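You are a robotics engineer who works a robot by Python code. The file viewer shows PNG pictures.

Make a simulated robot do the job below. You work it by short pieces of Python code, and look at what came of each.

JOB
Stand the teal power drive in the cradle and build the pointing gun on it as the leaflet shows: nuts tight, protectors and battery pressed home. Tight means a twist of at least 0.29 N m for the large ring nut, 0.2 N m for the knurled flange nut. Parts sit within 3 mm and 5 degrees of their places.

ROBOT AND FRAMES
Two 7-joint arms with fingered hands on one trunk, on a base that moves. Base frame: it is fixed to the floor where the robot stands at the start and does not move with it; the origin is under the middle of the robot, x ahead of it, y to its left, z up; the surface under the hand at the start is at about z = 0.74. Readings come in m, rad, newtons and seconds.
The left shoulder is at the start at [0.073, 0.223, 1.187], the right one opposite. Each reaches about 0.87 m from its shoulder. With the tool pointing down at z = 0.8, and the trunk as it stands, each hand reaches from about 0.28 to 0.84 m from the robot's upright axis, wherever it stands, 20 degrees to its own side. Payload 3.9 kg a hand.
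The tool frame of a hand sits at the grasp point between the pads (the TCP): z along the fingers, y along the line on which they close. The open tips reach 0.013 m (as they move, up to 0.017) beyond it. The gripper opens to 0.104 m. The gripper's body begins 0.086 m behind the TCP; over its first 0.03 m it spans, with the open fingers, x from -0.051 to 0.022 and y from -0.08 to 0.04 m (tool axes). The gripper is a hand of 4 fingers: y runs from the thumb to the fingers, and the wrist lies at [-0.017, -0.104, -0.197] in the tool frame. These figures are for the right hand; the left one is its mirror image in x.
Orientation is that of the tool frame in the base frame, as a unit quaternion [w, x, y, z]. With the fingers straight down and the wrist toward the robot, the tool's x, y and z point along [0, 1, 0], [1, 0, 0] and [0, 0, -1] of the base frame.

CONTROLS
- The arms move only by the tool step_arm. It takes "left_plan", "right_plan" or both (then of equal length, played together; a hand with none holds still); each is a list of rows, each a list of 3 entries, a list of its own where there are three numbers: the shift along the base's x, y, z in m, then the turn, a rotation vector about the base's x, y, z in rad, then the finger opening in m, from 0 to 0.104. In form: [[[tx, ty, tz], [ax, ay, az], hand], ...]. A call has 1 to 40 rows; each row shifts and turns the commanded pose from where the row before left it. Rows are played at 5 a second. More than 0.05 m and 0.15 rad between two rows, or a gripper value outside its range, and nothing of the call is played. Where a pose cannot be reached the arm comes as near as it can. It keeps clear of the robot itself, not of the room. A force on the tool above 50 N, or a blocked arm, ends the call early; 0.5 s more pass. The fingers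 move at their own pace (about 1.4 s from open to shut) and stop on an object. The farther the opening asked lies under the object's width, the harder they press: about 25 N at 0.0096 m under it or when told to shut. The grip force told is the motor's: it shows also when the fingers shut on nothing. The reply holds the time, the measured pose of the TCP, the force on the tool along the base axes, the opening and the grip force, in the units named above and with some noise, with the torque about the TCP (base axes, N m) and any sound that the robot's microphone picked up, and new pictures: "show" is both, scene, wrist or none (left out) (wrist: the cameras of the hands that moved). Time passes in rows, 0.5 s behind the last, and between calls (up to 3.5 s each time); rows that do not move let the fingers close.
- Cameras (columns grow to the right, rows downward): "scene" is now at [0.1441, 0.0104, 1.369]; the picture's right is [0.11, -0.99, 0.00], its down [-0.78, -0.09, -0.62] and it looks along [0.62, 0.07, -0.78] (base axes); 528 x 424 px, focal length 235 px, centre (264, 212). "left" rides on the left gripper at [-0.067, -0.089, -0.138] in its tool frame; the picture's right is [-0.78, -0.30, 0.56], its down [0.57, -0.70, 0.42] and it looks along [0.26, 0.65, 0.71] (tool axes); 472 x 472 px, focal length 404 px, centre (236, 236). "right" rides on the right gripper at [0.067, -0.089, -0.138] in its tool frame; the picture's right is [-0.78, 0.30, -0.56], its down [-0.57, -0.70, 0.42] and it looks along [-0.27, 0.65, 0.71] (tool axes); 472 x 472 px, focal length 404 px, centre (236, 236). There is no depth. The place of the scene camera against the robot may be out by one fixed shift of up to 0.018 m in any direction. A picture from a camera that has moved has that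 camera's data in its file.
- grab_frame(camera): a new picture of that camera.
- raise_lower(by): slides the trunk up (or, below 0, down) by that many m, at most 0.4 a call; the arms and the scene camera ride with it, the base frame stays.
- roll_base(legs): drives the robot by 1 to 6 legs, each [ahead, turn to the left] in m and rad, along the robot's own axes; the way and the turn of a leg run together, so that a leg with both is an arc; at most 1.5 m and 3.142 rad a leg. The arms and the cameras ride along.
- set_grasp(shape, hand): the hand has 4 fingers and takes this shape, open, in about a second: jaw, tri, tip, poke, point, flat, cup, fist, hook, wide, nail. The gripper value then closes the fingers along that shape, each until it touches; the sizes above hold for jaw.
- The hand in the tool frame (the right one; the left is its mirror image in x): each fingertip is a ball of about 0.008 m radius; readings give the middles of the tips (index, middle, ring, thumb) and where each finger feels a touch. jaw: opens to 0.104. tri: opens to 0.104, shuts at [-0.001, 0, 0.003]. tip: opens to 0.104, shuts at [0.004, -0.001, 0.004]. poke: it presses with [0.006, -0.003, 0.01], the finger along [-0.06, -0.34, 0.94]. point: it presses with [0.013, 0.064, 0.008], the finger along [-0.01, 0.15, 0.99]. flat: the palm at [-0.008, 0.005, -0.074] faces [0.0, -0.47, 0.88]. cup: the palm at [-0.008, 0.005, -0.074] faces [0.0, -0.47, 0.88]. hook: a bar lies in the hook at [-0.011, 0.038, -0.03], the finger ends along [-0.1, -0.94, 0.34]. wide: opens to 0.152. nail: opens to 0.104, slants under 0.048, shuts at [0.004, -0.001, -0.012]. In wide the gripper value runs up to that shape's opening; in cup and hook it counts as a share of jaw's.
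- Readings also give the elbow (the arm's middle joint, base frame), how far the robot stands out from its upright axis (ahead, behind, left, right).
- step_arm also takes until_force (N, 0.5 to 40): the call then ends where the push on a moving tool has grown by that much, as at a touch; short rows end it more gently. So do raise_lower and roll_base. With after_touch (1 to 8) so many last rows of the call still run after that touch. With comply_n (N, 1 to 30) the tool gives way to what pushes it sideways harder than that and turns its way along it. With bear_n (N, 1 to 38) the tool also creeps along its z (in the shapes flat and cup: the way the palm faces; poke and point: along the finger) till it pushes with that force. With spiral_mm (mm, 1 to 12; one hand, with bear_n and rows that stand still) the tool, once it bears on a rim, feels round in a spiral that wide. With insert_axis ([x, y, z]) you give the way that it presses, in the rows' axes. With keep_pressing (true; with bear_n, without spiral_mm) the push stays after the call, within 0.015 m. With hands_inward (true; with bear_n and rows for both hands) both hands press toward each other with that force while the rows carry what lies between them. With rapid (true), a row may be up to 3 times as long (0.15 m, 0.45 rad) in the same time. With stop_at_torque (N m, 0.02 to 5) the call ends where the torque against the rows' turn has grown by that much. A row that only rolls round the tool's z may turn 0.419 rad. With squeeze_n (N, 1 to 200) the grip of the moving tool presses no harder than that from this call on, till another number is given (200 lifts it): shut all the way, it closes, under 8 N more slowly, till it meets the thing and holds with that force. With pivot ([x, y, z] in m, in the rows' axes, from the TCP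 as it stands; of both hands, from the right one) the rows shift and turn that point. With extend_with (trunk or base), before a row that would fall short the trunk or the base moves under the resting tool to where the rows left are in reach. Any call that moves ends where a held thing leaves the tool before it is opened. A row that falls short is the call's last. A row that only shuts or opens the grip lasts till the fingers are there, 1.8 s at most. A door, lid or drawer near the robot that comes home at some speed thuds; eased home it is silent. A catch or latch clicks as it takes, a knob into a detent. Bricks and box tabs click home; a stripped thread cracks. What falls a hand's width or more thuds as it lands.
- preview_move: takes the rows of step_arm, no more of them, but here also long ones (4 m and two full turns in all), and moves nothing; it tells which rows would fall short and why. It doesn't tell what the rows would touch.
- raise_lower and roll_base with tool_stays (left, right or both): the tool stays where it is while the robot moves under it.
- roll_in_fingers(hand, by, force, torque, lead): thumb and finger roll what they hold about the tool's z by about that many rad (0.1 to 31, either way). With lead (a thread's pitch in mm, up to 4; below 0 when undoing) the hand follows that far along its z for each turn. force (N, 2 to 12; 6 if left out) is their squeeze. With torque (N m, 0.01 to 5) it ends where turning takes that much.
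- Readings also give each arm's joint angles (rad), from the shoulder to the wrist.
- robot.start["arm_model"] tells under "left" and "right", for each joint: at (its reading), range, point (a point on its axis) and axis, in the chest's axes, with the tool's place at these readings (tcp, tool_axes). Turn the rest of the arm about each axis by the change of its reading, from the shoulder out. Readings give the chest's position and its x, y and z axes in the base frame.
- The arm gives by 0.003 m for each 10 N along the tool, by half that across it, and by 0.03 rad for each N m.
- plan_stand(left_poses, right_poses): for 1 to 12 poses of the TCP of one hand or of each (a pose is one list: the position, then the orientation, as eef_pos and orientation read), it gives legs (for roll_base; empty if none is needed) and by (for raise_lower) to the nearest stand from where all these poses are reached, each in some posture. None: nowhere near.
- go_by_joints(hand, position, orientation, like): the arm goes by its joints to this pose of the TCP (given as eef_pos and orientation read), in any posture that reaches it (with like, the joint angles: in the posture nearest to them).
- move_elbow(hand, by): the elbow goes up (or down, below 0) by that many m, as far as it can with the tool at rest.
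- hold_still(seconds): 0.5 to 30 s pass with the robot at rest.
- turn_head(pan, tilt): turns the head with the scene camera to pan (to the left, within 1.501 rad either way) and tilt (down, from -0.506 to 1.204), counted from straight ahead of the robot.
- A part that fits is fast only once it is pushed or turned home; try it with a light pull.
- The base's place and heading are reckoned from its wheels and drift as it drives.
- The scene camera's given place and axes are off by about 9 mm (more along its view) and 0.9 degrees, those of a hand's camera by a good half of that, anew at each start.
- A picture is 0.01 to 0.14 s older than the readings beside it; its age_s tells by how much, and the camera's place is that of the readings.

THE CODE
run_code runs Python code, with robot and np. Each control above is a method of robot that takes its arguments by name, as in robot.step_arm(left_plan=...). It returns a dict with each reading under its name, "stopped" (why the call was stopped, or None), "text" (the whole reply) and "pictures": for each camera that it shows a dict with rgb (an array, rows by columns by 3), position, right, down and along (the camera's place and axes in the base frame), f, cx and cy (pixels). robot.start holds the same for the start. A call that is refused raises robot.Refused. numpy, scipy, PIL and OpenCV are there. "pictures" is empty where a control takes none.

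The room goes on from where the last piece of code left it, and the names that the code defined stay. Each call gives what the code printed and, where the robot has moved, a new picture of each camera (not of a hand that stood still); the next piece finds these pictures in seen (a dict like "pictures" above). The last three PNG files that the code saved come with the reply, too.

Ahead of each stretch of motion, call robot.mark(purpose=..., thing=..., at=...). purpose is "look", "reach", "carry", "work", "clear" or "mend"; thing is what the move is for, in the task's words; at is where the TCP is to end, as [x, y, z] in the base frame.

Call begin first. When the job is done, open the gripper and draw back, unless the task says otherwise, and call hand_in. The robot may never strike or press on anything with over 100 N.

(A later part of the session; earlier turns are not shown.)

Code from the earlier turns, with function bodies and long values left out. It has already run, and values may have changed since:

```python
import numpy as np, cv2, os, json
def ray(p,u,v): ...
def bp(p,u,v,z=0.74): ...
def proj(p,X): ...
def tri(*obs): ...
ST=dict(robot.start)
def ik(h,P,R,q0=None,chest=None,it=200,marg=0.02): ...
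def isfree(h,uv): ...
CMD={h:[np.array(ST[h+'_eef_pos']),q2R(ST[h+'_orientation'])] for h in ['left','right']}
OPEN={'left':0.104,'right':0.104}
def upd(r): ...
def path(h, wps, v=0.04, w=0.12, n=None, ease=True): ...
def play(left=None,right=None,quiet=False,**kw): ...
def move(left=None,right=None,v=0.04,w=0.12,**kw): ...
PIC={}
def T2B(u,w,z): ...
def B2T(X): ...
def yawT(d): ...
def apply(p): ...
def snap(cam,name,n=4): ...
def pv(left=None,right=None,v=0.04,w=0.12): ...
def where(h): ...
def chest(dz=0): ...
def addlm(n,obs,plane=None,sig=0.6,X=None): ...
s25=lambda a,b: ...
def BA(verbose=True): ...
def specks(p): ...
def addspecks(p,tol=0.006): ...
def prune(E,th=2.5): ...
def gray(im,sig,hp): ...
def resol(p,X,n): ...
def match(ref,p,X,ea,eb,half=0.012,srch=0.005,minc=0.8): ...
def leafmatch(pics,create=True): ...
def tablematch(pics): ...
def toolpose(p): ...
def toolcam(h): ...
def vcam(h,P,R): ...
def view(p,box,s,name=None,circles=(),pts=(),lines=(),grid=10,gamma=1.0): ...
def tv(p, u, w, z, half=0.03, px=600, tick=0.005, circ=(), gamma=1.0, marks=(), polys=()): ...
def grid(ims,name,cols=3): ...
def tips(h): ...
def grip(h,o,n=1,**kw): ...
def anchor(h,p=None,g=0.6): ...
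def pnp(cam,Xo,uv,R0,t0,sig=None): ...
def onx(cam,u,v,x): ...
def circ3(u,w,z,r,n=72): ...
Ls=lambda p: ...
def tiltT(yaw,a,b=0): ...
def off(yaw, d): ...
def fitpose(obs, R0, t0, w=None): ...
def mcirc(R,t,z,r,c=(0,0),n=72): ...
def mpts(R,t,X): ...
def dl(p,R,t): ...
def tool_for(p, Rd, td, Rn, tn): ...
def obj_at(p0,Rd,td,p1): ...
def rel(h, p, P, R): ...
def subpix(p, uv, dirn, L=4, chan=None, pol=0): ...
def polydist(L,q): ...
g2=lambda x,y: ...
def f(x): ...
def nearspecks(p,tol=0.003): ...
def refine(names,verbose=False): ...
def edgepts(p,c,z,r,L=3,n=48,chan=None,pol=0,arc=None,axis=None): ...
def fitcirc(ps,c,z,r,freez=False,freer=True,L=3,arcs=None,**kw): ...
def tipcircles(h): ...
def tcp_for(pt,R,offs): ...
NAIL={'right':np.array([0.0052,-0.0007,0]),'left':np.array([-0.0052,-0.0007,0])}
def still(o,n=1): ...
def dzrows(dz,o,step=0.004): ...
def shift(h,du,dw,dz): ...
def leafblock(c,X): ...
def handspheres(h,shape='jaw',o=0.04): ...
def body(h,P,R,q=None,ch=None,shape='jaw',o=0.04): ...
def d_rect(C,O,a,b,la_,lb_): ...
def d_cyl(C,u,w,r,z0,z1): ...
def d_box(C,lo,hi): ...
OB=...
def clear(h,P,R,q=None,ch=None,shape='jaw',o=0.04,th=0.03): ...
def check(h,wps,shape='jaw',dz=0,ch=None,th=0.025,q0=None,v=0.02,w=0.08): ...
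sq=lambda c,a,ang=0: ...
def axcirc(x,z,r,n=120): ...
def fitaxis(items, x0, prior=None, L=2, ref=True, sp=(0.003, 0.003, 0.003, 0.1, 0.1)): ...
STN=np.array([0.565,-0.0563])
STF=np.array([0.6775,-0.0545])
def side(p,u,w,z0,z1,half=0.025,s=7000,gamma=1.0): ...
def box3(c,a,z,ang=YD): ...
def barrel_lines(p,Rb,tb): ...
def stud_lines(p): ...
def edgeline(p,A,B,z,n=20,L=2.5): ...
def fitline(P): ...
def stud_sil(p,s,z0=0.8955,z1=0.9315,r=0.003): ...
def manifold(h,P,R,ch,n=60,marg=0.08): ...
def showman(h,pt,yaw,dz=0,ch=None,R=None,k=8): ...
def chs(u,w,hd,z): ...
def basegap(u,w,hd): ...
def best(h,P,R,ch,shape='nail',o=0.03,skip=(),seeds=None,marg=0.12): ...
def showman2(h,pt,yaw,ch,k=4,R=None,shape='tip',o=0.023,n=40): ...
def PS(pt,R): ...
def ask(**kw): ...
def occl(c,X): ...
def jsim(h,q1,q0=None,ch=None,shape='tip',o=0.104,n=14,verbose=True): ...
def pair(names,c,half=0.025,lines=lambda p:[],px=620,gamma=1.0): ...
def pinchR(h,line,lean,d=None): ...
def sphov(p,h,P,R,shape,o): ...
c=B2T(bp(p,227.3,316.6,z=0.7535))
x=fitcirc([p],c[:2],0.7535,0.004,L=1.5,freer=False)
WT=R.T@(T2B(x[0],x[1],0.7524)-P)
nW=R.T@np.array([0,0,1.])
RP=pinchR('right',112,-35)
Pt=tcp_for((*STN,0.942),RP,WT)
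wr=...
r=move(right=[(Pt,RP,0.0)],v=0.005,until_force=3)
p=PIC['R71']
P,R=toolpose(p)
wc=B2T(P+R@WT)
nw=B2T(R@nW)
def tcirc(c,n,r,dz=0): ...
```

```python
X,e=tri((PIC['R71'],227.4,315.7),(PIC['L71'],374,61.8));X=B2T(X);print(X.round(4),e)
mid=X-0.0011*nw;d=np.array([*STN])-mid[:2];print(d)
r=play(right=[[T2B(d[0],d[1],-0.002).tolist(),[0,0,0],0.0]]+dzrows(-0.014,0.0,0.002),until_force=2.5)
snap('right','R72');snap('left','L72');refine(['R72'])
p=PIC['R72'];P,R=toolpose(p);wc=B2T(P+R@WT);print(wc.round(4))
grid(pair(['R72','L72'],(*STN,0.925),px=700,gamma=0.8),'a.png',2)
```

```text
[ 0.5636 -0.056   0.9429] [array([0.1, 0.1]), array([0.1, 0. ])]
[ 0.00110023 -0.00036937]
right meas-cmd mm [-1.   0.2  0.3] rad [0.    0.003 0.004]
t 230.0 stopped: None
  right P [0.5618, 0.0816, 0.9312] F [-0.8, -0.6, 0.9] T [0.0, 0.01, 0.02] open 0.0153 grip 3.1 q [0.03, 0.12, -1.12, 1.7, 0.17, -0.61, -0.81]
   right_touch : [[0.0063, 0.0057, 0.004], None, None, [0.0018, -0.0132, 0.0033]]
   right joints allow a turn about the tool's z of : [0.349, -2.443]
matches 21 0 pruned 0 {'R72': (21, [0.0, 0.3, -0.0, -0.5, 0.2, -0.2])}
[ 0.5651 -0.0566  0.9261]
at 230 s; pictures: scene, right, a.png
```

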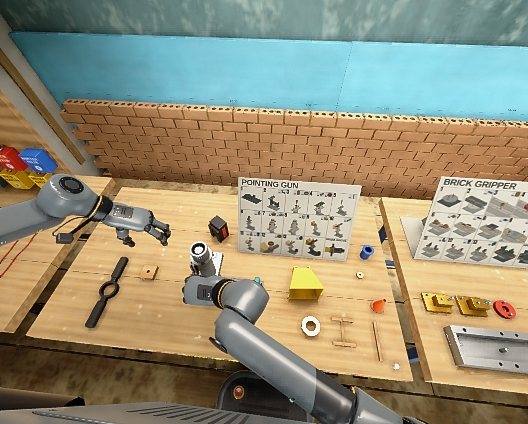

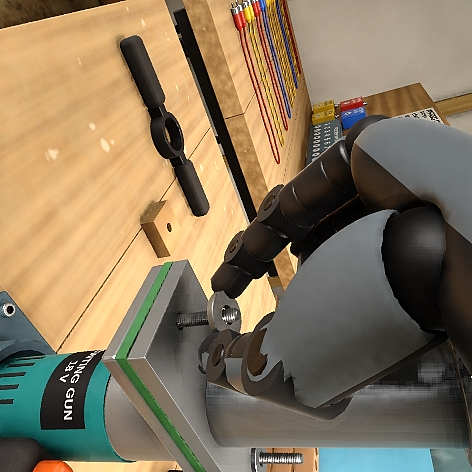

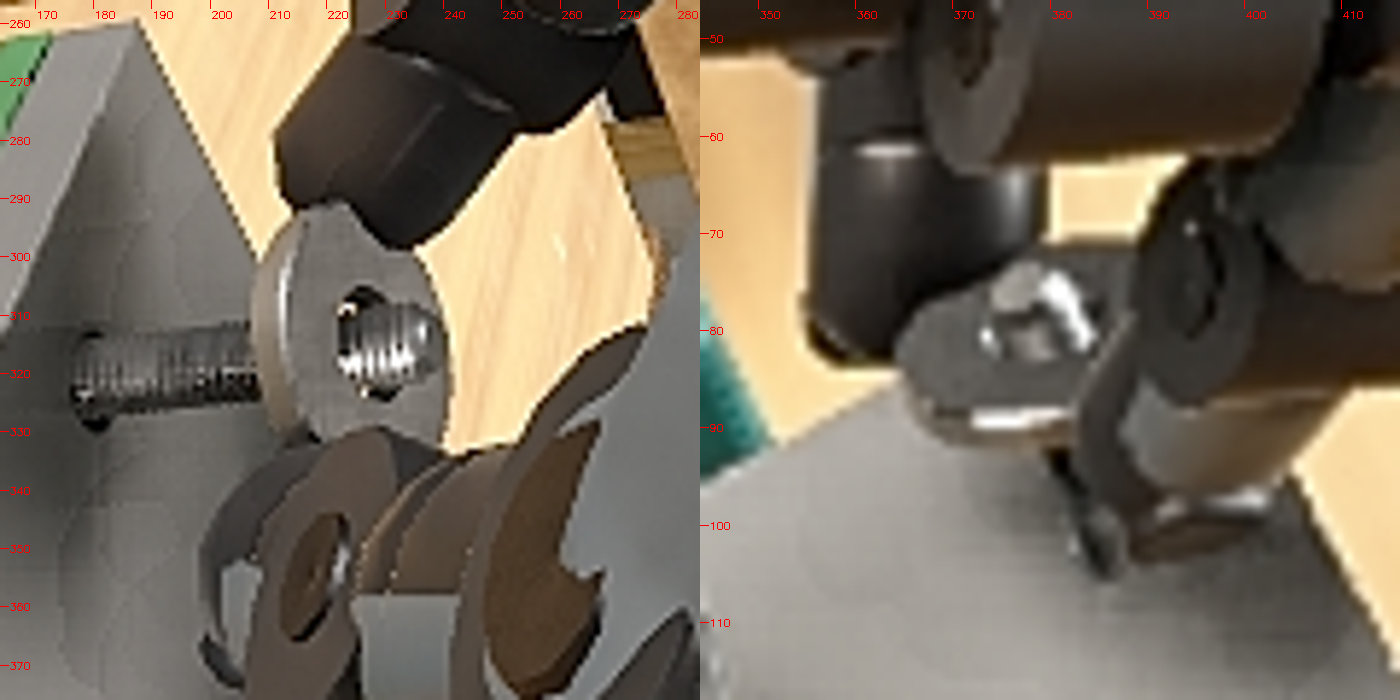

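```python
for n in PIC:
    p=PIC[n];uv=proj(p,T2B(0.7334,-0.5639,0.752));d=(T2B(0.7334,-0.5639,0.752)-p['position'])@p['along']
    if p['cam']!='scene' and d>0 and isfree(p['cam'],uv)[0] and d<0.6: print(n,uv.round(),round(d,2),end=' | ')
x=fitcirc([PIC['R61'],PIC['R2']],(0.7334,-0.5639),0.753,0.0115,freez=True,L=2)
N1=x.copy()
grid(pair(['R61','R2'],x[:3],px=600,lines=lambda p:[circ3(*x),circ3(x[0],x[1],0.7412,x[3]),circ3(*x[:3],0.003)]),'a.png',2)
OB.pop('nut1')
for yw in(60,75,90):
    R=yawT(yw);P=tcp_for((x[0],x[1],0.7375),R,NAIL['right']);print(yw,clear('right',P,R,None,None,'nail',0.035,0.03))
```

```text
R2 [138. 105.] 0.56 | circle u,w,z,r [ 0.7321 -0.5639  0.7526  0.012 ] n 90 med 0.19
60 {'leaf': (0.029, [0.747, -0.526, 0.762]), 'sleeve': (0.018, [0.781, -0.559, 0.8])}
75 {'leaf': (0.02, [0.778, -0.547, 0.778]), 'sleeve': (0.021, [0.77, -0.576, 0.788])}
90 {'leaf': (0.017, [0.772, -0.535, 0.778]), 'sleeve': (0.024, [0.772, -0.566, 0.788])}
at 230 s; pictures: a.png
```

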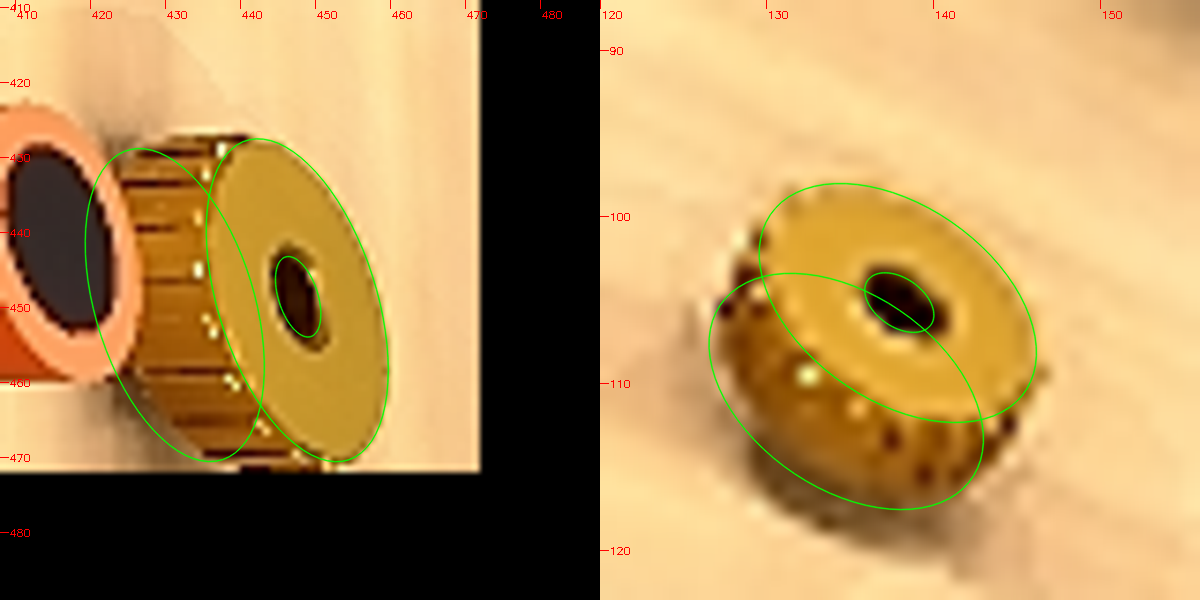

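```python
r=play(right=dzrows(-0.0075,0.0,0.0025),until_force=3,quiet=True);print(r['stopped'])
robot.mark(purpose='clear',thing='second washer',at=T2B(0.53,-0.17,0.97).tolist())
r=grip('right',0.032,1,quiet=True)
P0=CMD['right'][0]
wr=[(P0+T2B(-0.018,-0.004,0.025),None,0.032),(T2B(0.53,-0.17,0.97),pinchR('right',105,-22),0.06)]
w_,c_=check('right',wr,'tip');assert c_.get('barrel',(1,))[0]>0.008
r=move(right=wr,v=0.03,quiet=True);print(r['stopped'])
RN=yawT(80);Pn=tcp_for((N1[0],N1[1],0.7375),RN,NAIL['right'])
robot.mark(purpose='reach',thing='knurled flange nut',at=Pn.tolist())
r=upd(robot.set_grasp(shape='nail',hand='right'));OPEN['right']=0.104
wr=[(T2B(0.64,-0.36,0.94),pinchR('right',98,-8),0.06),(Pn+T2B(-0.008,0.015,0.11),RN,0.038),(Pn+[0,0,0.055],RN,0.036)]
w_,c_=check('right',wr+[(Pn,RN,0.036)],'nail');assert w_<0.005 and all(v[0]>0.012 for v in c_.values())
r=move(right=wr,v=0.04,quiet=True);print(r['stopped'])
r=play(right=dzrows(-0.025,0.036,0.005))
where('right');print(tips('right').round(4))
snap('right','R73');snap('left','L73');refine(['R73'])
p=PIC['R73'];x=fitcirc([p,PIC['R61']],N1[:2],0.7526,0.012,freez=True,L=3);h=fitcirc([p],x[:2],x[2],0.0037,L=2)
grid(pair(['L73'],(*STN,0.915),px=700)+pair(['R73'],x[:3],half=0.03,px=700,lines=lambda p:[circ3(*x),circ3(x[0],x[1],0.7412,x[3])]),'a.png',2)
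```

```text
None
right ik 0.0003 q [-0.14, 0.36, -1.0, 2.15, 0.25, -0.93, -0.71] clear {'drive': (0.013, [0.565, -0.076, 0.925]), 'barrel': (0.021, [0.569, -0.056, 0.982])}
None
right ik 0.0414 q [0.63, 0.41, -0.53, 0.39, 1.59, -1.05, -1.92] clear {'sleeve': (0.022, [0.771, -0.573, 0.796]), 'leaf': (0.018, [0.777, -0.543, 0.778])}
Traceback (most recent call last):
  File "code126", line 12, in <module>
    w_,c_=check('right',wr+[(Pn,RN,0.036)],'nail');assert w_<0.005 and all(v[0]>0.012 for v in c_.values())
                                                          ^^^^^^^^^^^^^^^^^^^^^^^^^^^^^^^^^^^^^^^^^^^^^^^^^
AssertionError
at 235 s; pictures: scene, right
```

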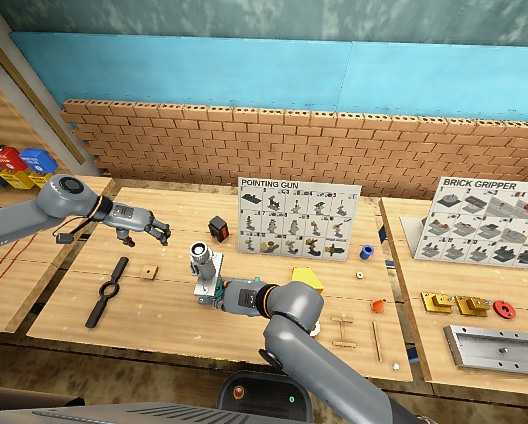

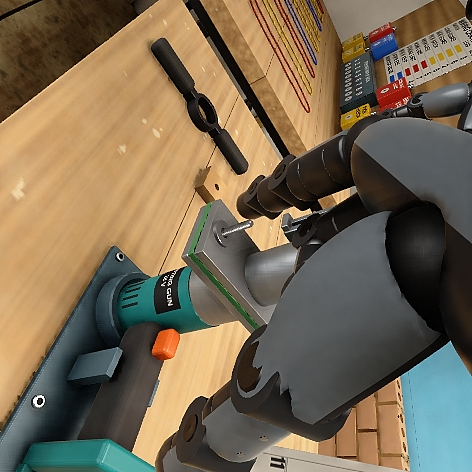

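```python
OB['nozzle']=lambda C:np.minimum(d_cyl(C,0.625,-0.605,0.021,0.74,0.765),d_cyl(C,0.625,-0.605,0.014,0.74,0.807))
X,e=tri((PIC['R61'],416,439),(PIC['R2'],179.5,151.8),(PIC['L60'],224,69.5));print('nozzle tip',B2T(X).round(4),e)
for yw in(-20,0,15,30,40,50):
    R=yawT(yw);P=tcp_for((N1[0],N1[1],0.7375),R,NAIL['right']);q,a,b=ik('right',P,R,np.array([0.4,0.4,-0.5,1.0,0.9,-1.1,-0.8]),chest(0),marg=0.05);print(yw,round(a+b,4),q.round(2),clear('right',P,R,q,chest(0),'nail',0.036,0.03))
```

```text
nozzle tip [ 0.6228 -0.6067  0.812 ] [array([-1. , -2.8]), array([0.5, 0.7]), array([-0.6,  0.3])]
-20 0.0003 [ 0.13  0.03  0.05  0.9  -0.43 -0.45  0.68] {'sleeve': (0.004, [0.785, -0.577, 0.784])}
0 0.0001 [ 0.13  0.2  -0.14  0.97  0.19 -0.44  0.08] {'leaf': (0.028, [0.787, -0.558, 0.784]), 'sleeve': (0.015, [0.787, -0.558, 0.784])}
15 0.0 [ 0.17  0.32 -0.25  0.98  0.66 -0.47 -0.38] {'leaf': (0.018, [0.783, -0.544, 0.784]), 'sleeve': (0.015, [0.77, -0.595, 0.778]), 'nozzle': (0.028, [0.678, -0.584, 0.832])}
30 0.0004 [ 0.25  0.39 -0.28  0.9   1.05 -0.58 -0.88] {'leaf': (0.014, [0.777, -0.531, 0.784]), 'sleeve': (0.01, [0.777, -0.584, 0.778])}
40 0.0003 [ 0.34  0.4  -0.27  0.78  1.23 -0.69 -1.18] {'leaf': (0.018, [0.77, -0.524, 0.784]), 'sleeve': (0.01, [0.78, -0.576, 0.778])}
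50 0.0001 [ 0.48  0.39 -0.26  0.55  1.37 -0.8  -1.5 ] {'leaf': (0.024, [0.763, -0.518, 0.784]), 'sleeve': (0.013, [0.781, -0.568, 0.778])}
at 235 s; pictures: none, as the robot has not moved
```

```python
OB['nozzle']=lambda C:np.minimum(d_cyl(C,0.6235,-0.606,0.021,0.74,0.765),d_cyl(C,0.6235,-0.606,0.014,0.74,0.813))
RN=yawT(10);Pn=tcp_for((N1[0],N1[1],0.7375),RN,NAIL['right'])
wr=[(T2B(0.64,-0.36,0.94),tiltT(50,0,-8),0.06),(Pn+T2B(-0.008,0.015,0.11),RN,0.038),(Pn+[0,0,0.055],RN,0.036)]
w_,c_=check('right',wr+[(Pn,RN,0.036)],'nail');assert w_<0.005 and all(v[0]>0.012 for v in c_.values())
r=move(right=wr,v=0.04,quiet=True);print(r['stopped'])
r=play(right=dzrows(-0.025,0.036,0.005))
where('right');print(tips('right').round(4))
snap('right','R73');snap('left','L73');refine(['R73'])
p=PIC['R73'];x=fitcirc([p,PIC['R61']],N1[:2],0.7526,0.012,freez=True,L=3);h=fitcirc([p],x[:2],x[2],0.0037,L=2)
grid(pair(['L73'],(*STN,0.915),px=700)+pair(['R73'],x[:3],half=0.03,px=700,lines=lambda p:[circ3(*x),circ3(x[0],x[1],0.7412,x[3])]),'a.png',2)
```

```text
right ik 0.0002 q [0.15, 0.29, -0.24, 0.99, 0.51, -0.45, -0.21] clear {'sleeve': (0.018, [0.767, -0.598, 0.786]), 'leaf': (0.021, [0.785, -0.549, 0.783])}
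None
right meas-cmd mm [-1.6  0.2 -1.2] rad [0.006 0.001 0.001]
t 239.8 stopped: None
  right P [0.8455, -0.3797, 0.7663] F [-0.9, 0.5, -0.2] T [-0.01, 0.01, -0.01] open 0.0358 grip 0.0 q [0.07, 0.31, -0.22, 1.17, 0.45, -0.55, -0.15]
   right joints allow a turn about the tool's z of : [0.698, -1.047]
right T [ 0.7321 -0.5683  0.7663] yaw 10.0 z-axis [ 0.     0.006 -1.   ]
[[ 0.7552 -0.5549  0.7784]
 [ 0.7299 -0.5802  0.8114]
 [ 0.7307 -0.5993  0.8206]
 [ 0.7048 -0.572   0.779 ]]
matches 2 1 pruned 0 {'R73': (3, [0.1, -0.2, 0.0, 0.2, 0.2, 0.0])}
circle u,w,z,r [ 0.7311 -0.5643  0.7533  0.012 ] n 90 med 0.29
circle u,w,z,r [ 0.7308 -0.564   0.7533  0.0035] n 48 med 0.2
at 240 s; pictures: scene, right, a.png
```

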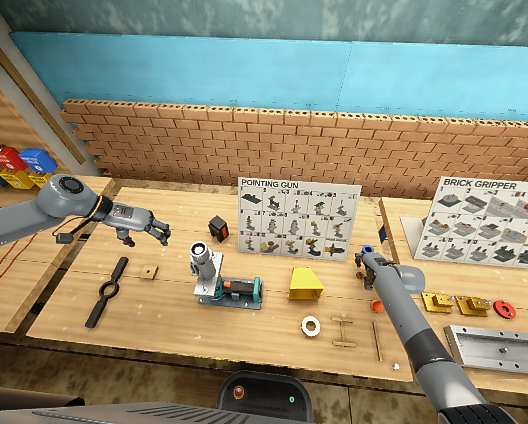

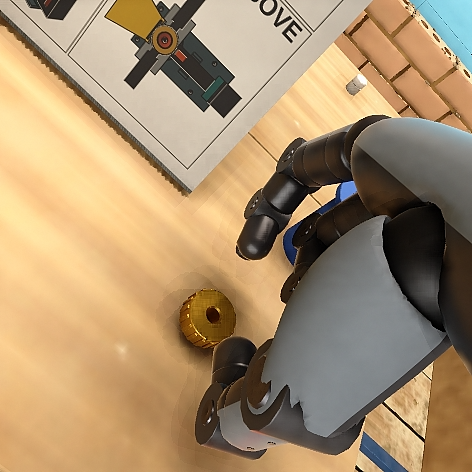

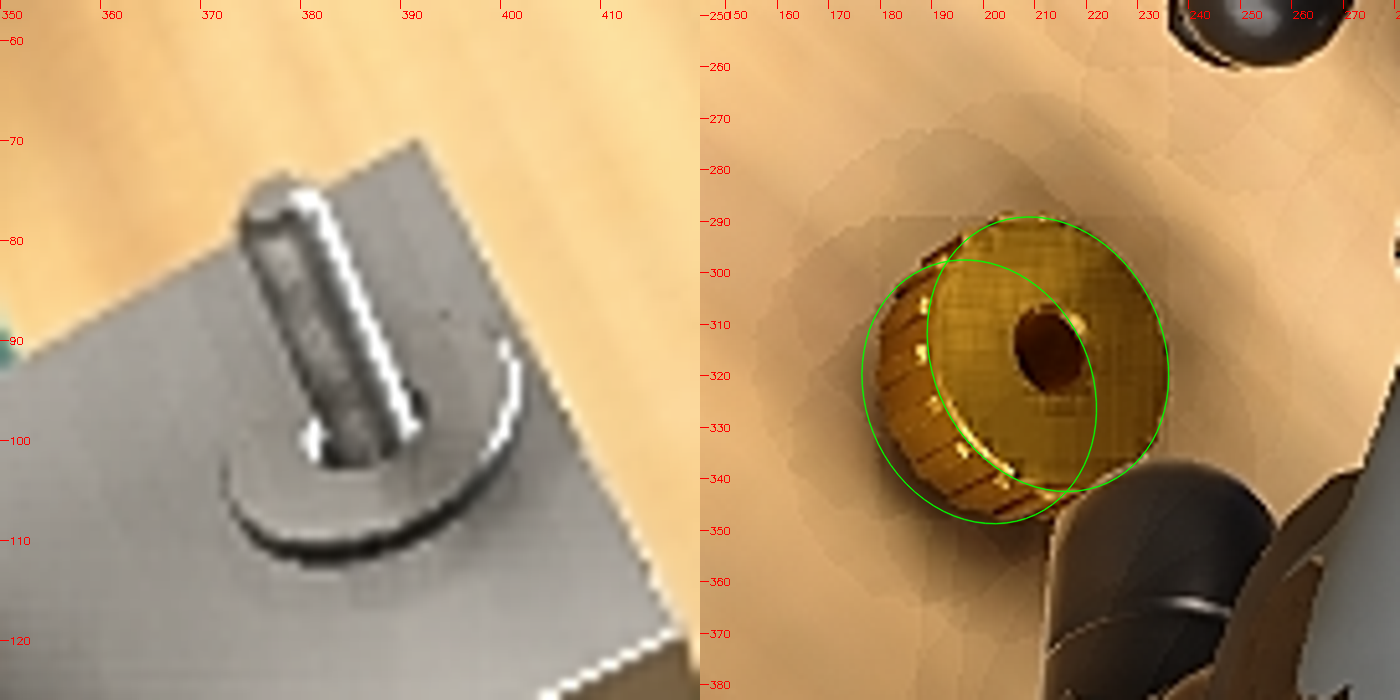

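```python
N1=np.array([0.7317,-0.5645,0.7522])
Pg=tcp_for((N1[0],N1[1],0.7345),RN,NAIL['right']);P1,R1=rel('right',p,Pg,RN)
print(B2T(Pg),B2T(toolpose(p)[0]),B2T(P1))
r=play(right=path('right',[(P1+[0,0,0.016],R1,0.036)],0.005)+dzrows(-0.016,0.036,0.002),until_force=2.5)
print(tips('right').round(4))
snap('right','R74');refine(['R74']);p=PIC['R74'];print(B2T(toolpose(p)[0]).round(4))
x=fitcirc([p],N1[:2],0.7515,0.012,L=3);h=fitcirc([p],x[:2],0.7515,0.0036,L=2)
P,R=toolpose(p);print('nut top in tool',(R.T@(T2B(*h[:3])-P)).round(4),ST['right_fingertips'])
view(p,(180,200,340,360),4,'a.png',lines=[proj(p,circ3(*x)),proj(p,circ3(x[0],x[1],0.7412,x[3]))]);
```

```text
[ 0.73329234 -0.56949945  0.7345    ] [ 0.73215109 -0.56852297  0.76680128] [ 0.73478828 -0.56983899  0.73519872]
right meas-cmd mm [-0.   0.3  0.1] rad [0.009 0.002 0.004]
t 242.7 stopped: None
  right P [0.8484, -0.3802, 0.7353] F [0.0, -0.2, 0.3] T [-0.01, 0.07, 0.01] open 0.0359 grip 0.0 q [0.15, 0.3, -0.25, 0.98, 0.52, -0.44, -0.21]
   right_touch : [None, None, None, [0.0057, -0.0226, -0.0046]]
   right joints allow a turn about the tool's z of : [1.571, -0.698]
[[ 0.7579 -0.556   0.7474]
 [ 0.7327 -0.5814  0.7804]
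 [ 0.7334 -0.6004  0.7896]
 [ 0.7075 -0.5733  0.748 ]]
matches 0 1 pruned 0 {'R74': (1, [0.2, 0.3, 0.1, -0.3, 0.2, 0.1])}
[ 0.7338 -0.5689  0.7357]
circle u,w,z,r [ 0.7319 -0.5645  0.7515  0.0127] n 46 med 0.33
circle u,w,z,r [ 0.7322 -0.5646  0.7515  0.0034] n 48 med 0.11
nut top in tool [ 0.0046 -0.0008 -0.0158] [[0.0093, 0.0251, -0.012], [-0.0111, -0.0042, -0.0452], [-0.0299, -0.0068, -0.0545], [0.0012, -0.0276, -0.0127]]
at 243 s; pictures: scene, right, a.png
```

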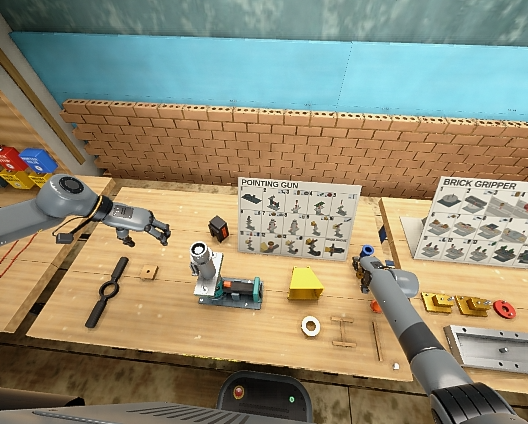

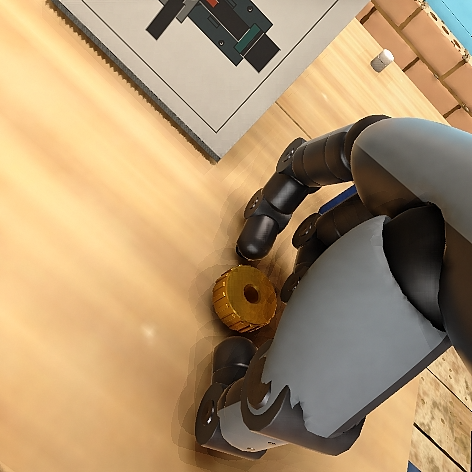

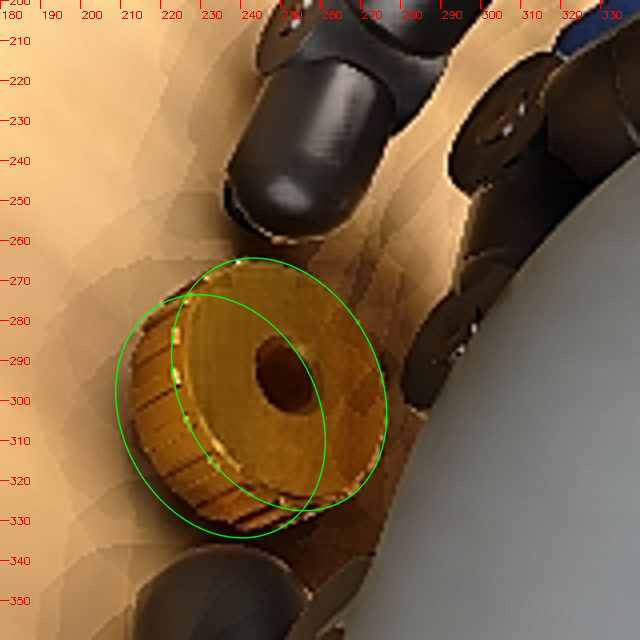

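```python
r=play(right=[[[0,0,0.0005],[0,0,0],0.03]]+still(0.0,3),squeeze_n=6)
snap('right','R75');refine(['R75']);print(ST['right_fingertips'])
robot.mark(purpose='carry',thing='knurled flange nut',at=T2B(STF[0]+0.005,STF[1],0.925).tolist())
r=play(right=dzrows(0.024,0.0,0.008))
snap('right','R76');refine(['R76']);print(ST['right_fingertips'])
grid([view(PIC[n],(180,220,320,360),4.5) for n in('R74','R75','R76')],'a.png',3)
```

```text
right meas-cmd mm [-0.   0.7 -0.5] rad [ 0.008 -0.     0.004]
t 243.8 stopped: stopped in row 2 (right hand): the held thing left the tool; the commanded pose is now the measured one
  right P [0.8484, -0.3798, 0.7352] F [0.0, 0.3, 1.0] T [0.01, 0.01, -0.03] open 0.0225 grip 1.3 q [0.15, 0.3, -0.25, 0.98, 0.52, -0.44, -0.21]
   right_touch : [[0.0089, 0.0092, -0.0119], None, None, [0.0033, -0.0145, -0.0092]]
   right joints allow a turn about the tool's z of : [1.571, -0.698]
   stopped in row 2 (right hand) : the held thing left the tool; the commanded pose is now the measured one
matches 0 1 pruned 0 {'R75': (1, [0.2, 0.3, 0.1, -0.3, 0.2, 0.1])}
[[0.0088, 0.0163, -0.0117], [-0.0118, -0.0037, -0.0457], [-0.0299, -0.0068, -0.0545], [0.0009, -0.02, -0.0127]]
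right meas-cmd mm [-0.9 -0.9  0.4] rad [-0.002  0.001 -0.003]
t 244.9 stopped: None
  right P [0.8475, -0.3807, 0.7596] F [-0.4, -0.3, -0.4] T [0.0, -0.05, 0.0] open 0.0175 grip 5.8 q [0.09, 0.31, -0.22, 1.13, 0.46, -0.52, -0.16]
   right_touch : [[0.0085, 0.0095, -0.0124], None, None, [0.0007, -0.0129, -0.0128]]
   right joints allow a turn about the tool's z of : [0.698, -0.873]
matches 1 1 pruned 0 {'R76': (2, [-0.0, 0.1, -0.0, -0.1, -0.0, -0.0])}
[[0.0079, 0.0143, -0.0113], [-0.0113, -0.0028, -0.0537], [-0.0298, -0.0061, -0.0614], [-0.0008, -0.0187, -0.0126]]
at 245 s; pictures: scene, right, a.png
```

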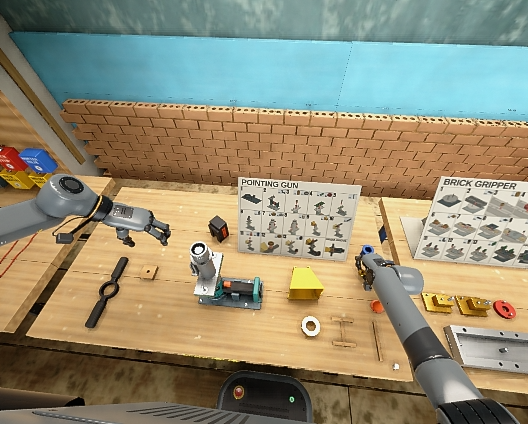

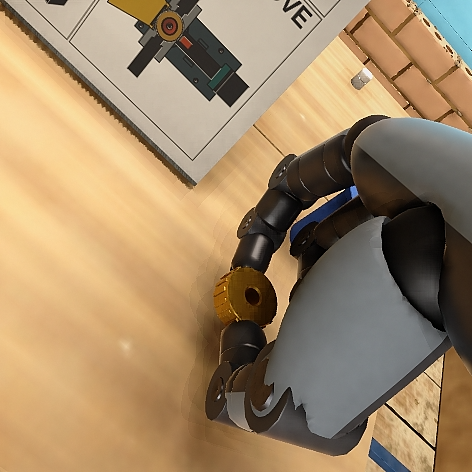

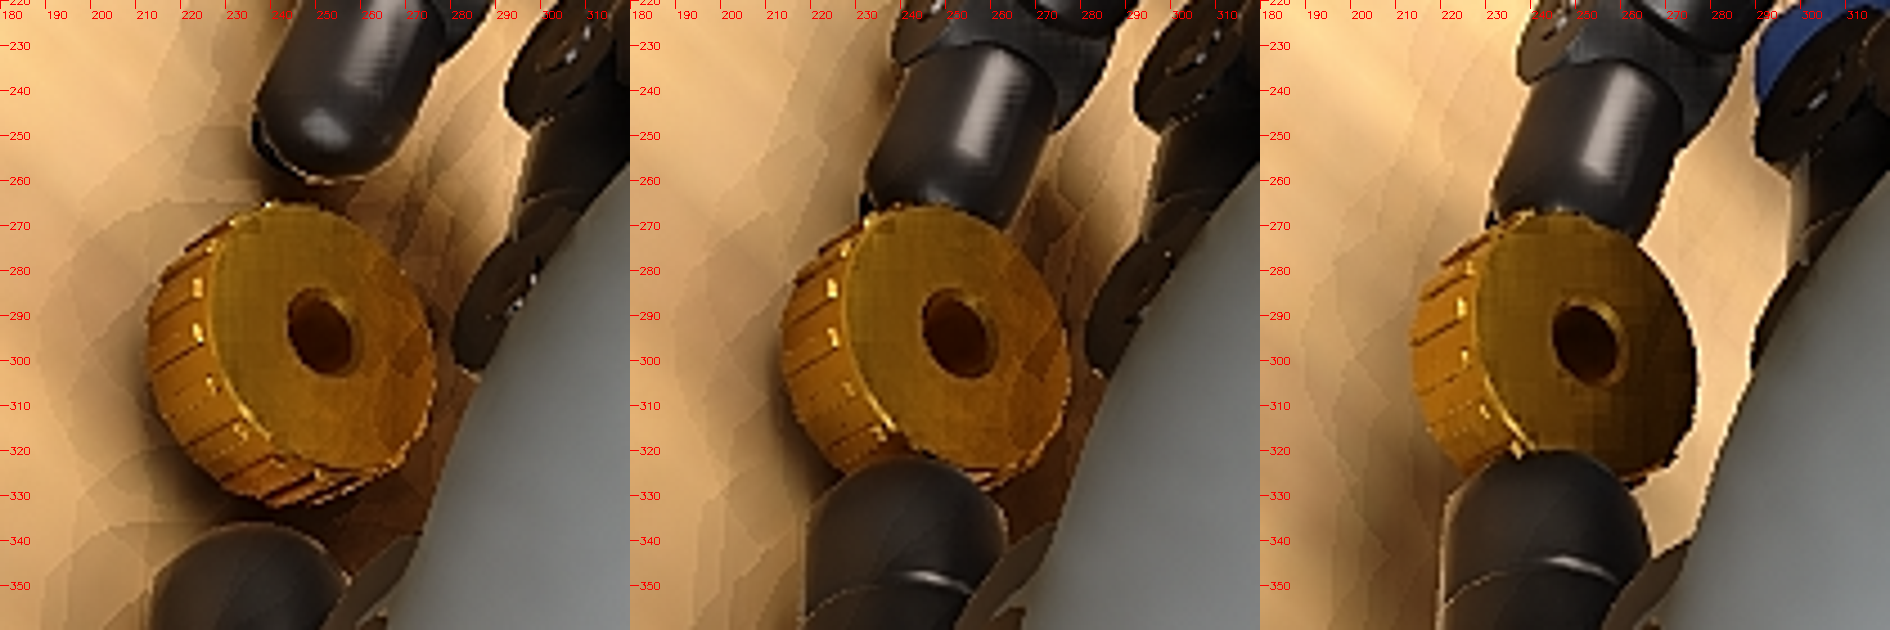

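```python
def px(x,y,o=0,b=(180,220),s=4.5): return (b[0]+(x-o)/s,b[1]+y/s)
grid([view(PIC[n],(205,258,285,338),11) for n in('R75','R76')],'a.png',2)
```

```text
at 245 s; pictures: a.png
```

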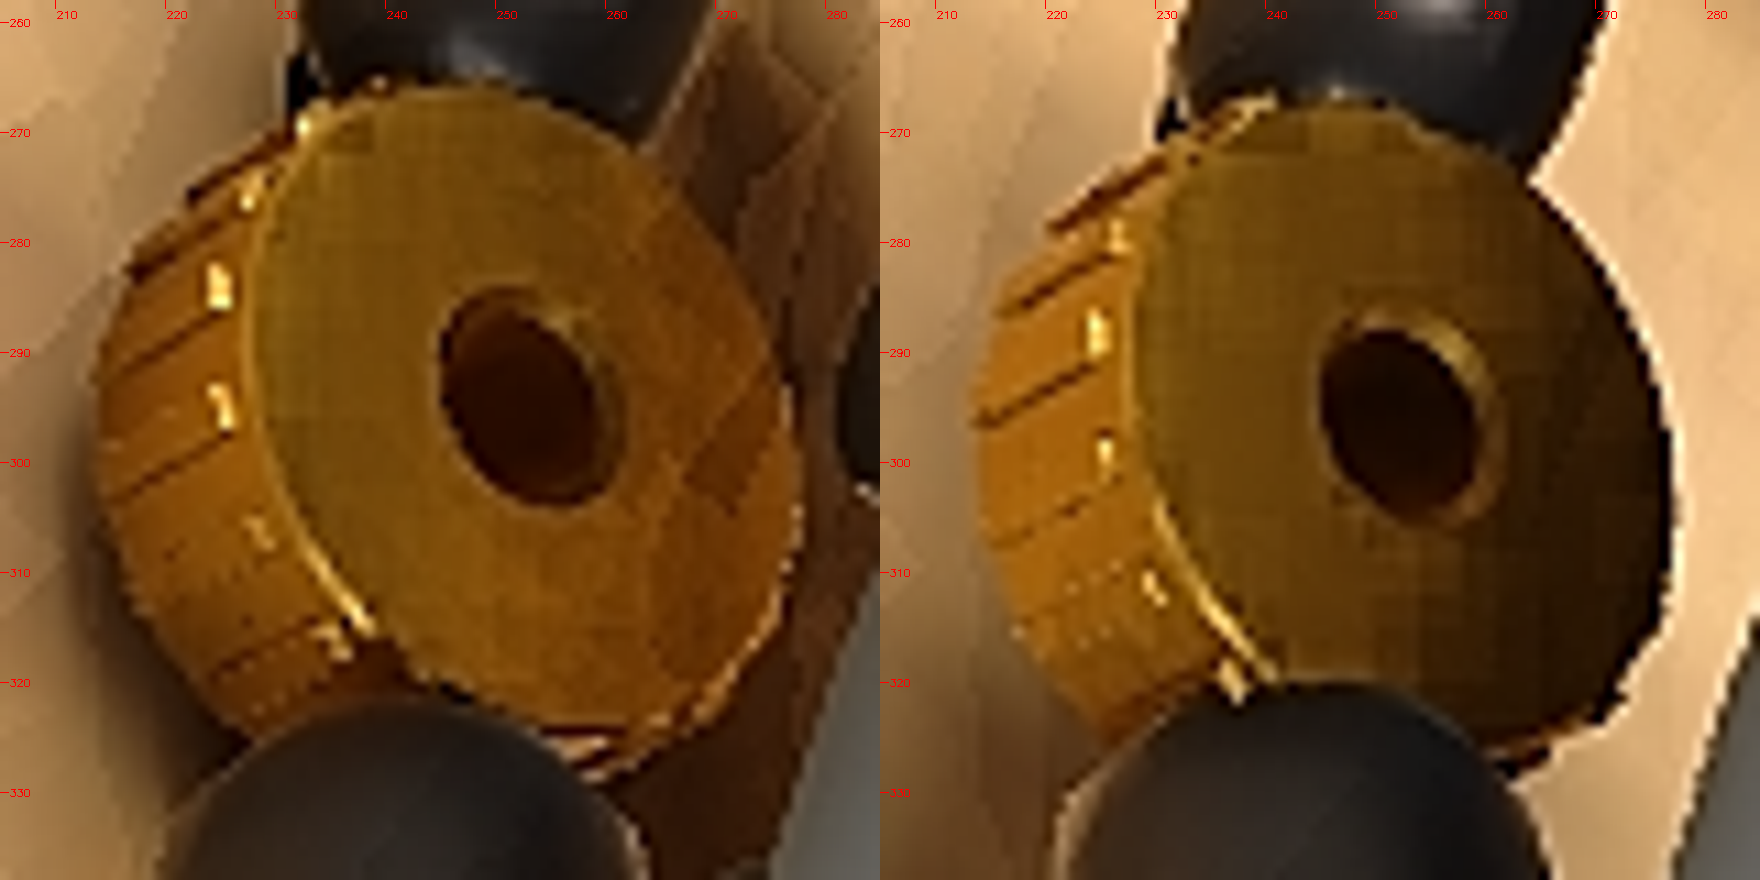

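```python
def intool(p,uv,z):
    P,R=toolpose(p);o,d=ray(p,*uv);o=R.T@(o-P);d=R.T@d;return o+d*(z-o[2])/d[2]
NT=intool(PIC['R76'],(253,296),-0.0158);print(NT.round(4),intool(PIC['R75'],(253.2,294),-0.0158).round(4))
for yw in(60,70,80,90,100,110,120):
    R=yawT(yw);o=[]
    for z in(0.95,0.935,0.917):
        P=tcp_for((*STF,z),R,NT);o.append(clear('right',P,R,None,None,'nail',0.03,0.04)['barrel'][0])
    m=manifold('right',P,R,chest(0),12);print(yw,o,len(m),[q.round(1).tolist() for q,e in m[:1]])
```

```text
[ 0.0036 -0.0008 -0.0158] [ 0.0038 -0.     -0.0158]
60 [0.01, 0.007, 0.006] 7 [[0.3, -0.3, -0.7, 1.1, 0.2, -0.9, -0.2]]
70 [0.014, 0.012, 0.007] 9 [[0.4, -0.3, -0.6, 1.1, 0.3, -1.0, -0.5]]
80 [0.014, 0.013, 0.007] 7 [[0.5, -0.3, -0.3, 0.8, -2.7, 1.0, 2.0]]
90 [0.013, 0.011, 0.008] 9 [[0.6, -0.2, -0.7, 1.0, 0.7, -1.1, -0.8]]
100 [0.006, 0.006, 0.006] 8 [[0.7, -0.3, -0.5, 0.8, 0.7, -1.1, -1.1]]
110 [0.0, 0.0, 0.0] 5 [[1.0, -0.1, -1.2, 0.7, 1.5, -1.0, -1.2]]
120 [-0.005, -0.005, -0.005] 0 []
at 245 s; pictures: none, as the robot has not moved
```

```python
RP=yawT(86);Pt=tcp_for((*STF,0.9465),RP,NT)
wr=[(shift('right',0,0.01,0.08),yawT(15),0.0),(T2B(0.71,-0.30,0.94),yawT(55),0.0),(Pt+T2B(0.014,-0.045,0.025),yawT(82),0.0),(Pt+T2B(0.003,0,0.02),RP,0.0)]
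w_,c_=check('right',wr+[(Pt,RP,0.0)],'nail');assert w_<0.005 and all(v[0]>0.008 for v in c_.values())
r=move(right=wr,v=0.04,quiet=True);print(r['stopped'])
r=move(right=[(Pt,RP,0.0)],v=0.005,until_force=3)
where('right')
snap('right','R77');snap('left','L77');refine(['R77','L77'])
p=PIC['R77'];P,R=toolpose(p);nc=B2T(P+R@NT);print(nc.round(4))
def nutl(c): return [circ3(*c,0.0118),circ3(*c,0.004),circ3(c[0],c[1],c[2]-0.009,0.0122)]
grid(pair(['R77','L77'],(*STF,0.935),px=900,half=0.03,lines=lambda p:nutl(nc)+[circ3(*STF,0.9295,0.003),circ3(*STF,0.907,0.003)],gamma=0.7),'a.png',2)
```

```text
right ik 0.0 q [0.62, -0.08, -0.89, 1.17, 0.77, -1.02, -0.58] clear {'sleeve': (0.023, [0.769, -0.598, 0.812]), 'barrel': (0.015, [0.676, -0.059, 1.041])}
None
right meas-cmd mm [-2.9  0.9 -0.8] rad [ 0.002 -0.006 -0.004]
t 250.4 stopped: None
  right P [0.6718, 0.1091, 0.9299] F [0.0, 0.3, -0.6] T [-0.02, -0.01, 0.0] open 0.0175 grip 5.8 q [0.74, 0.03, -1.08, 1.21, 0.92, -0.91, -0.45]
   right_touch : [[0.0082, 0.009, -0.0122], None, None, [0.0005, -0.0122, -0.0126]]
   right joints allow a turn about the tool's z of : [0.873, -0.524]
right T [ 0.6786 -0.0524  0.9299] yaw 85.8 z-axis [ 0.006  0.001 -1.   ]
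matches 9 5 pruned 0 {'R77': (5, [-0.1, -0.2, -0.1, 0.5, -0.3, 0.1]), 'L77': (9, [0.1, 0.0, 0.1, -0.2, 0.4, -0.0])}
[ 0.6756 -0.0531  0.9452]
at 250 s; pictures: scene, right, a.png
```

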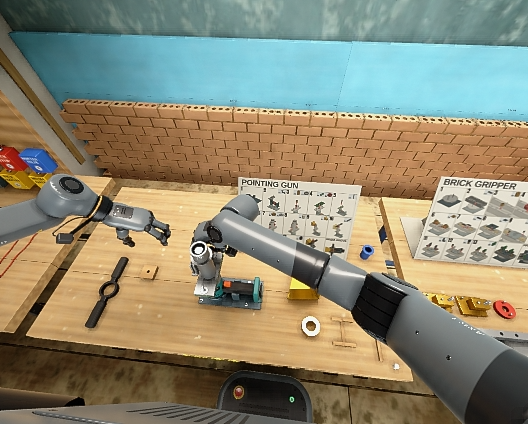

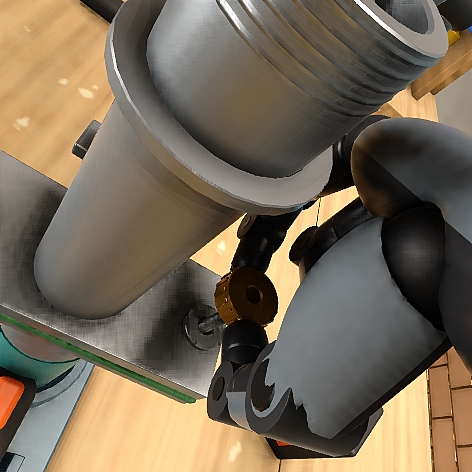

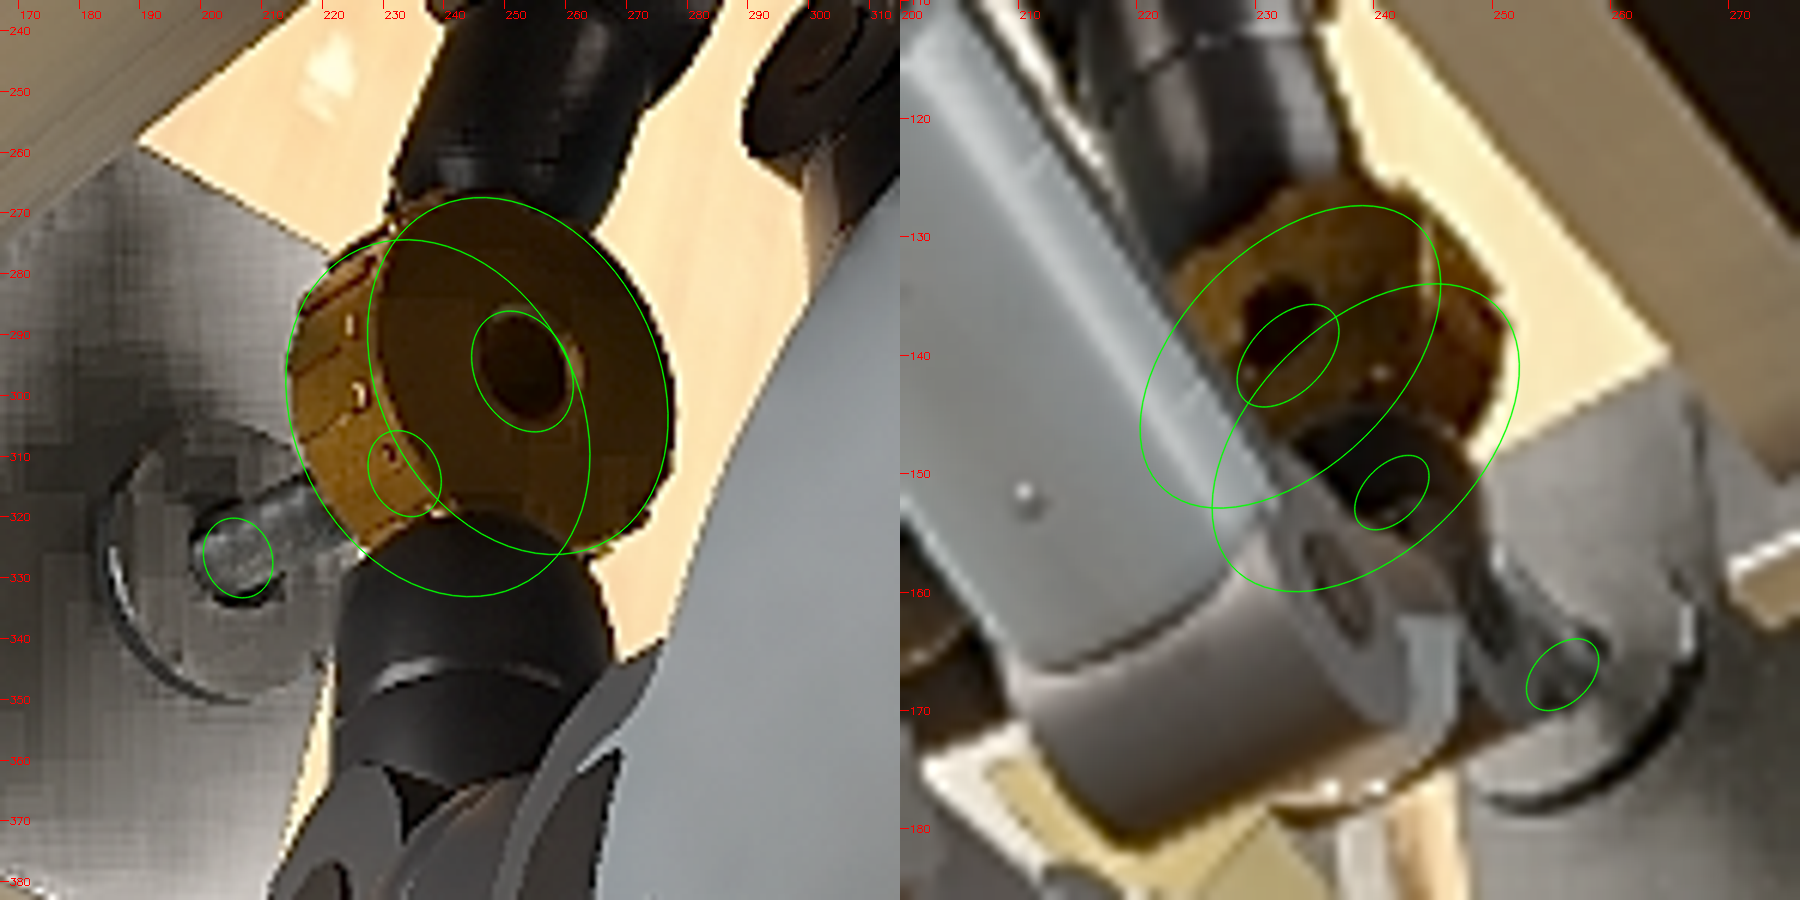

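```python
X,e=tri((PIC['R77'],254,295.6),(PIC['L77'],232.4,138.1));X=B2T(X);print(X.round(4),e)
P,R=toolpose(PIC['R77']);NT2=R.T@(T2B(*X)-P);print(NT2.round(4))
d=np.array([*STF])-X[:2];print(d)
r=play(right=[[T2B(d[0],d[1],-0.0015).tolist(),[0,0,0],0.0]]+dzrows(-0.012,0.0,0.001),until_force=2.5)
snap('right','R78');snap('left','L78');refine(['R78','L78'])
p=PIC['R78'];P,R=toolpose(p);nc=B2T(P+R@NT2);print(nc.round(4))
grid(pair(['R78','L78'],(*STF,0.935),px=900,half=0.03,lines=lambda p:nutl(nc),gamma=0.7),'a.png',2)
```

```text
[ 0.675  -0.0537  0.9466] [array([-0.3, -0.1]), array([-0.1,  0. ])]
[ 0.0041 -0.0015 -0.0172]
[ 0.00245423 -0.0008319 ]
right meas-cmd mm [-0.4  1.2  0.3] rad [ 0.002 -0.006 -0.004]
t 253.3 stopped: None
  right P [0.6769, 0.1092, 0.9175] F [1.4, -0.1, -0.4] T [-0.04, -0.01, -0.02] open 0.0178 grip 5.8 q [0.74, 0.01, -1.08, 1.15, 0.94, -0.88, -0.49]
   right_touch : [[0.0089, 0.0091, -0.012], None, None, [0.0019, -0.012, -0.0134]]
   right joints allow a turn about the tool's z of : [0.698, -0.524]
matches 10 6 pruned 0 {'R78': (6, [0.0, -0.2, -0.1, 0.5, -0.1, 0.2]), 'L78': (10, [0.1, -0.1, 0.0, 0.2, 0.2, -0.0])}
[ 0.6787 -0.0546  0.9348]
at 253 s; pictures: scene, right, a.png
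```

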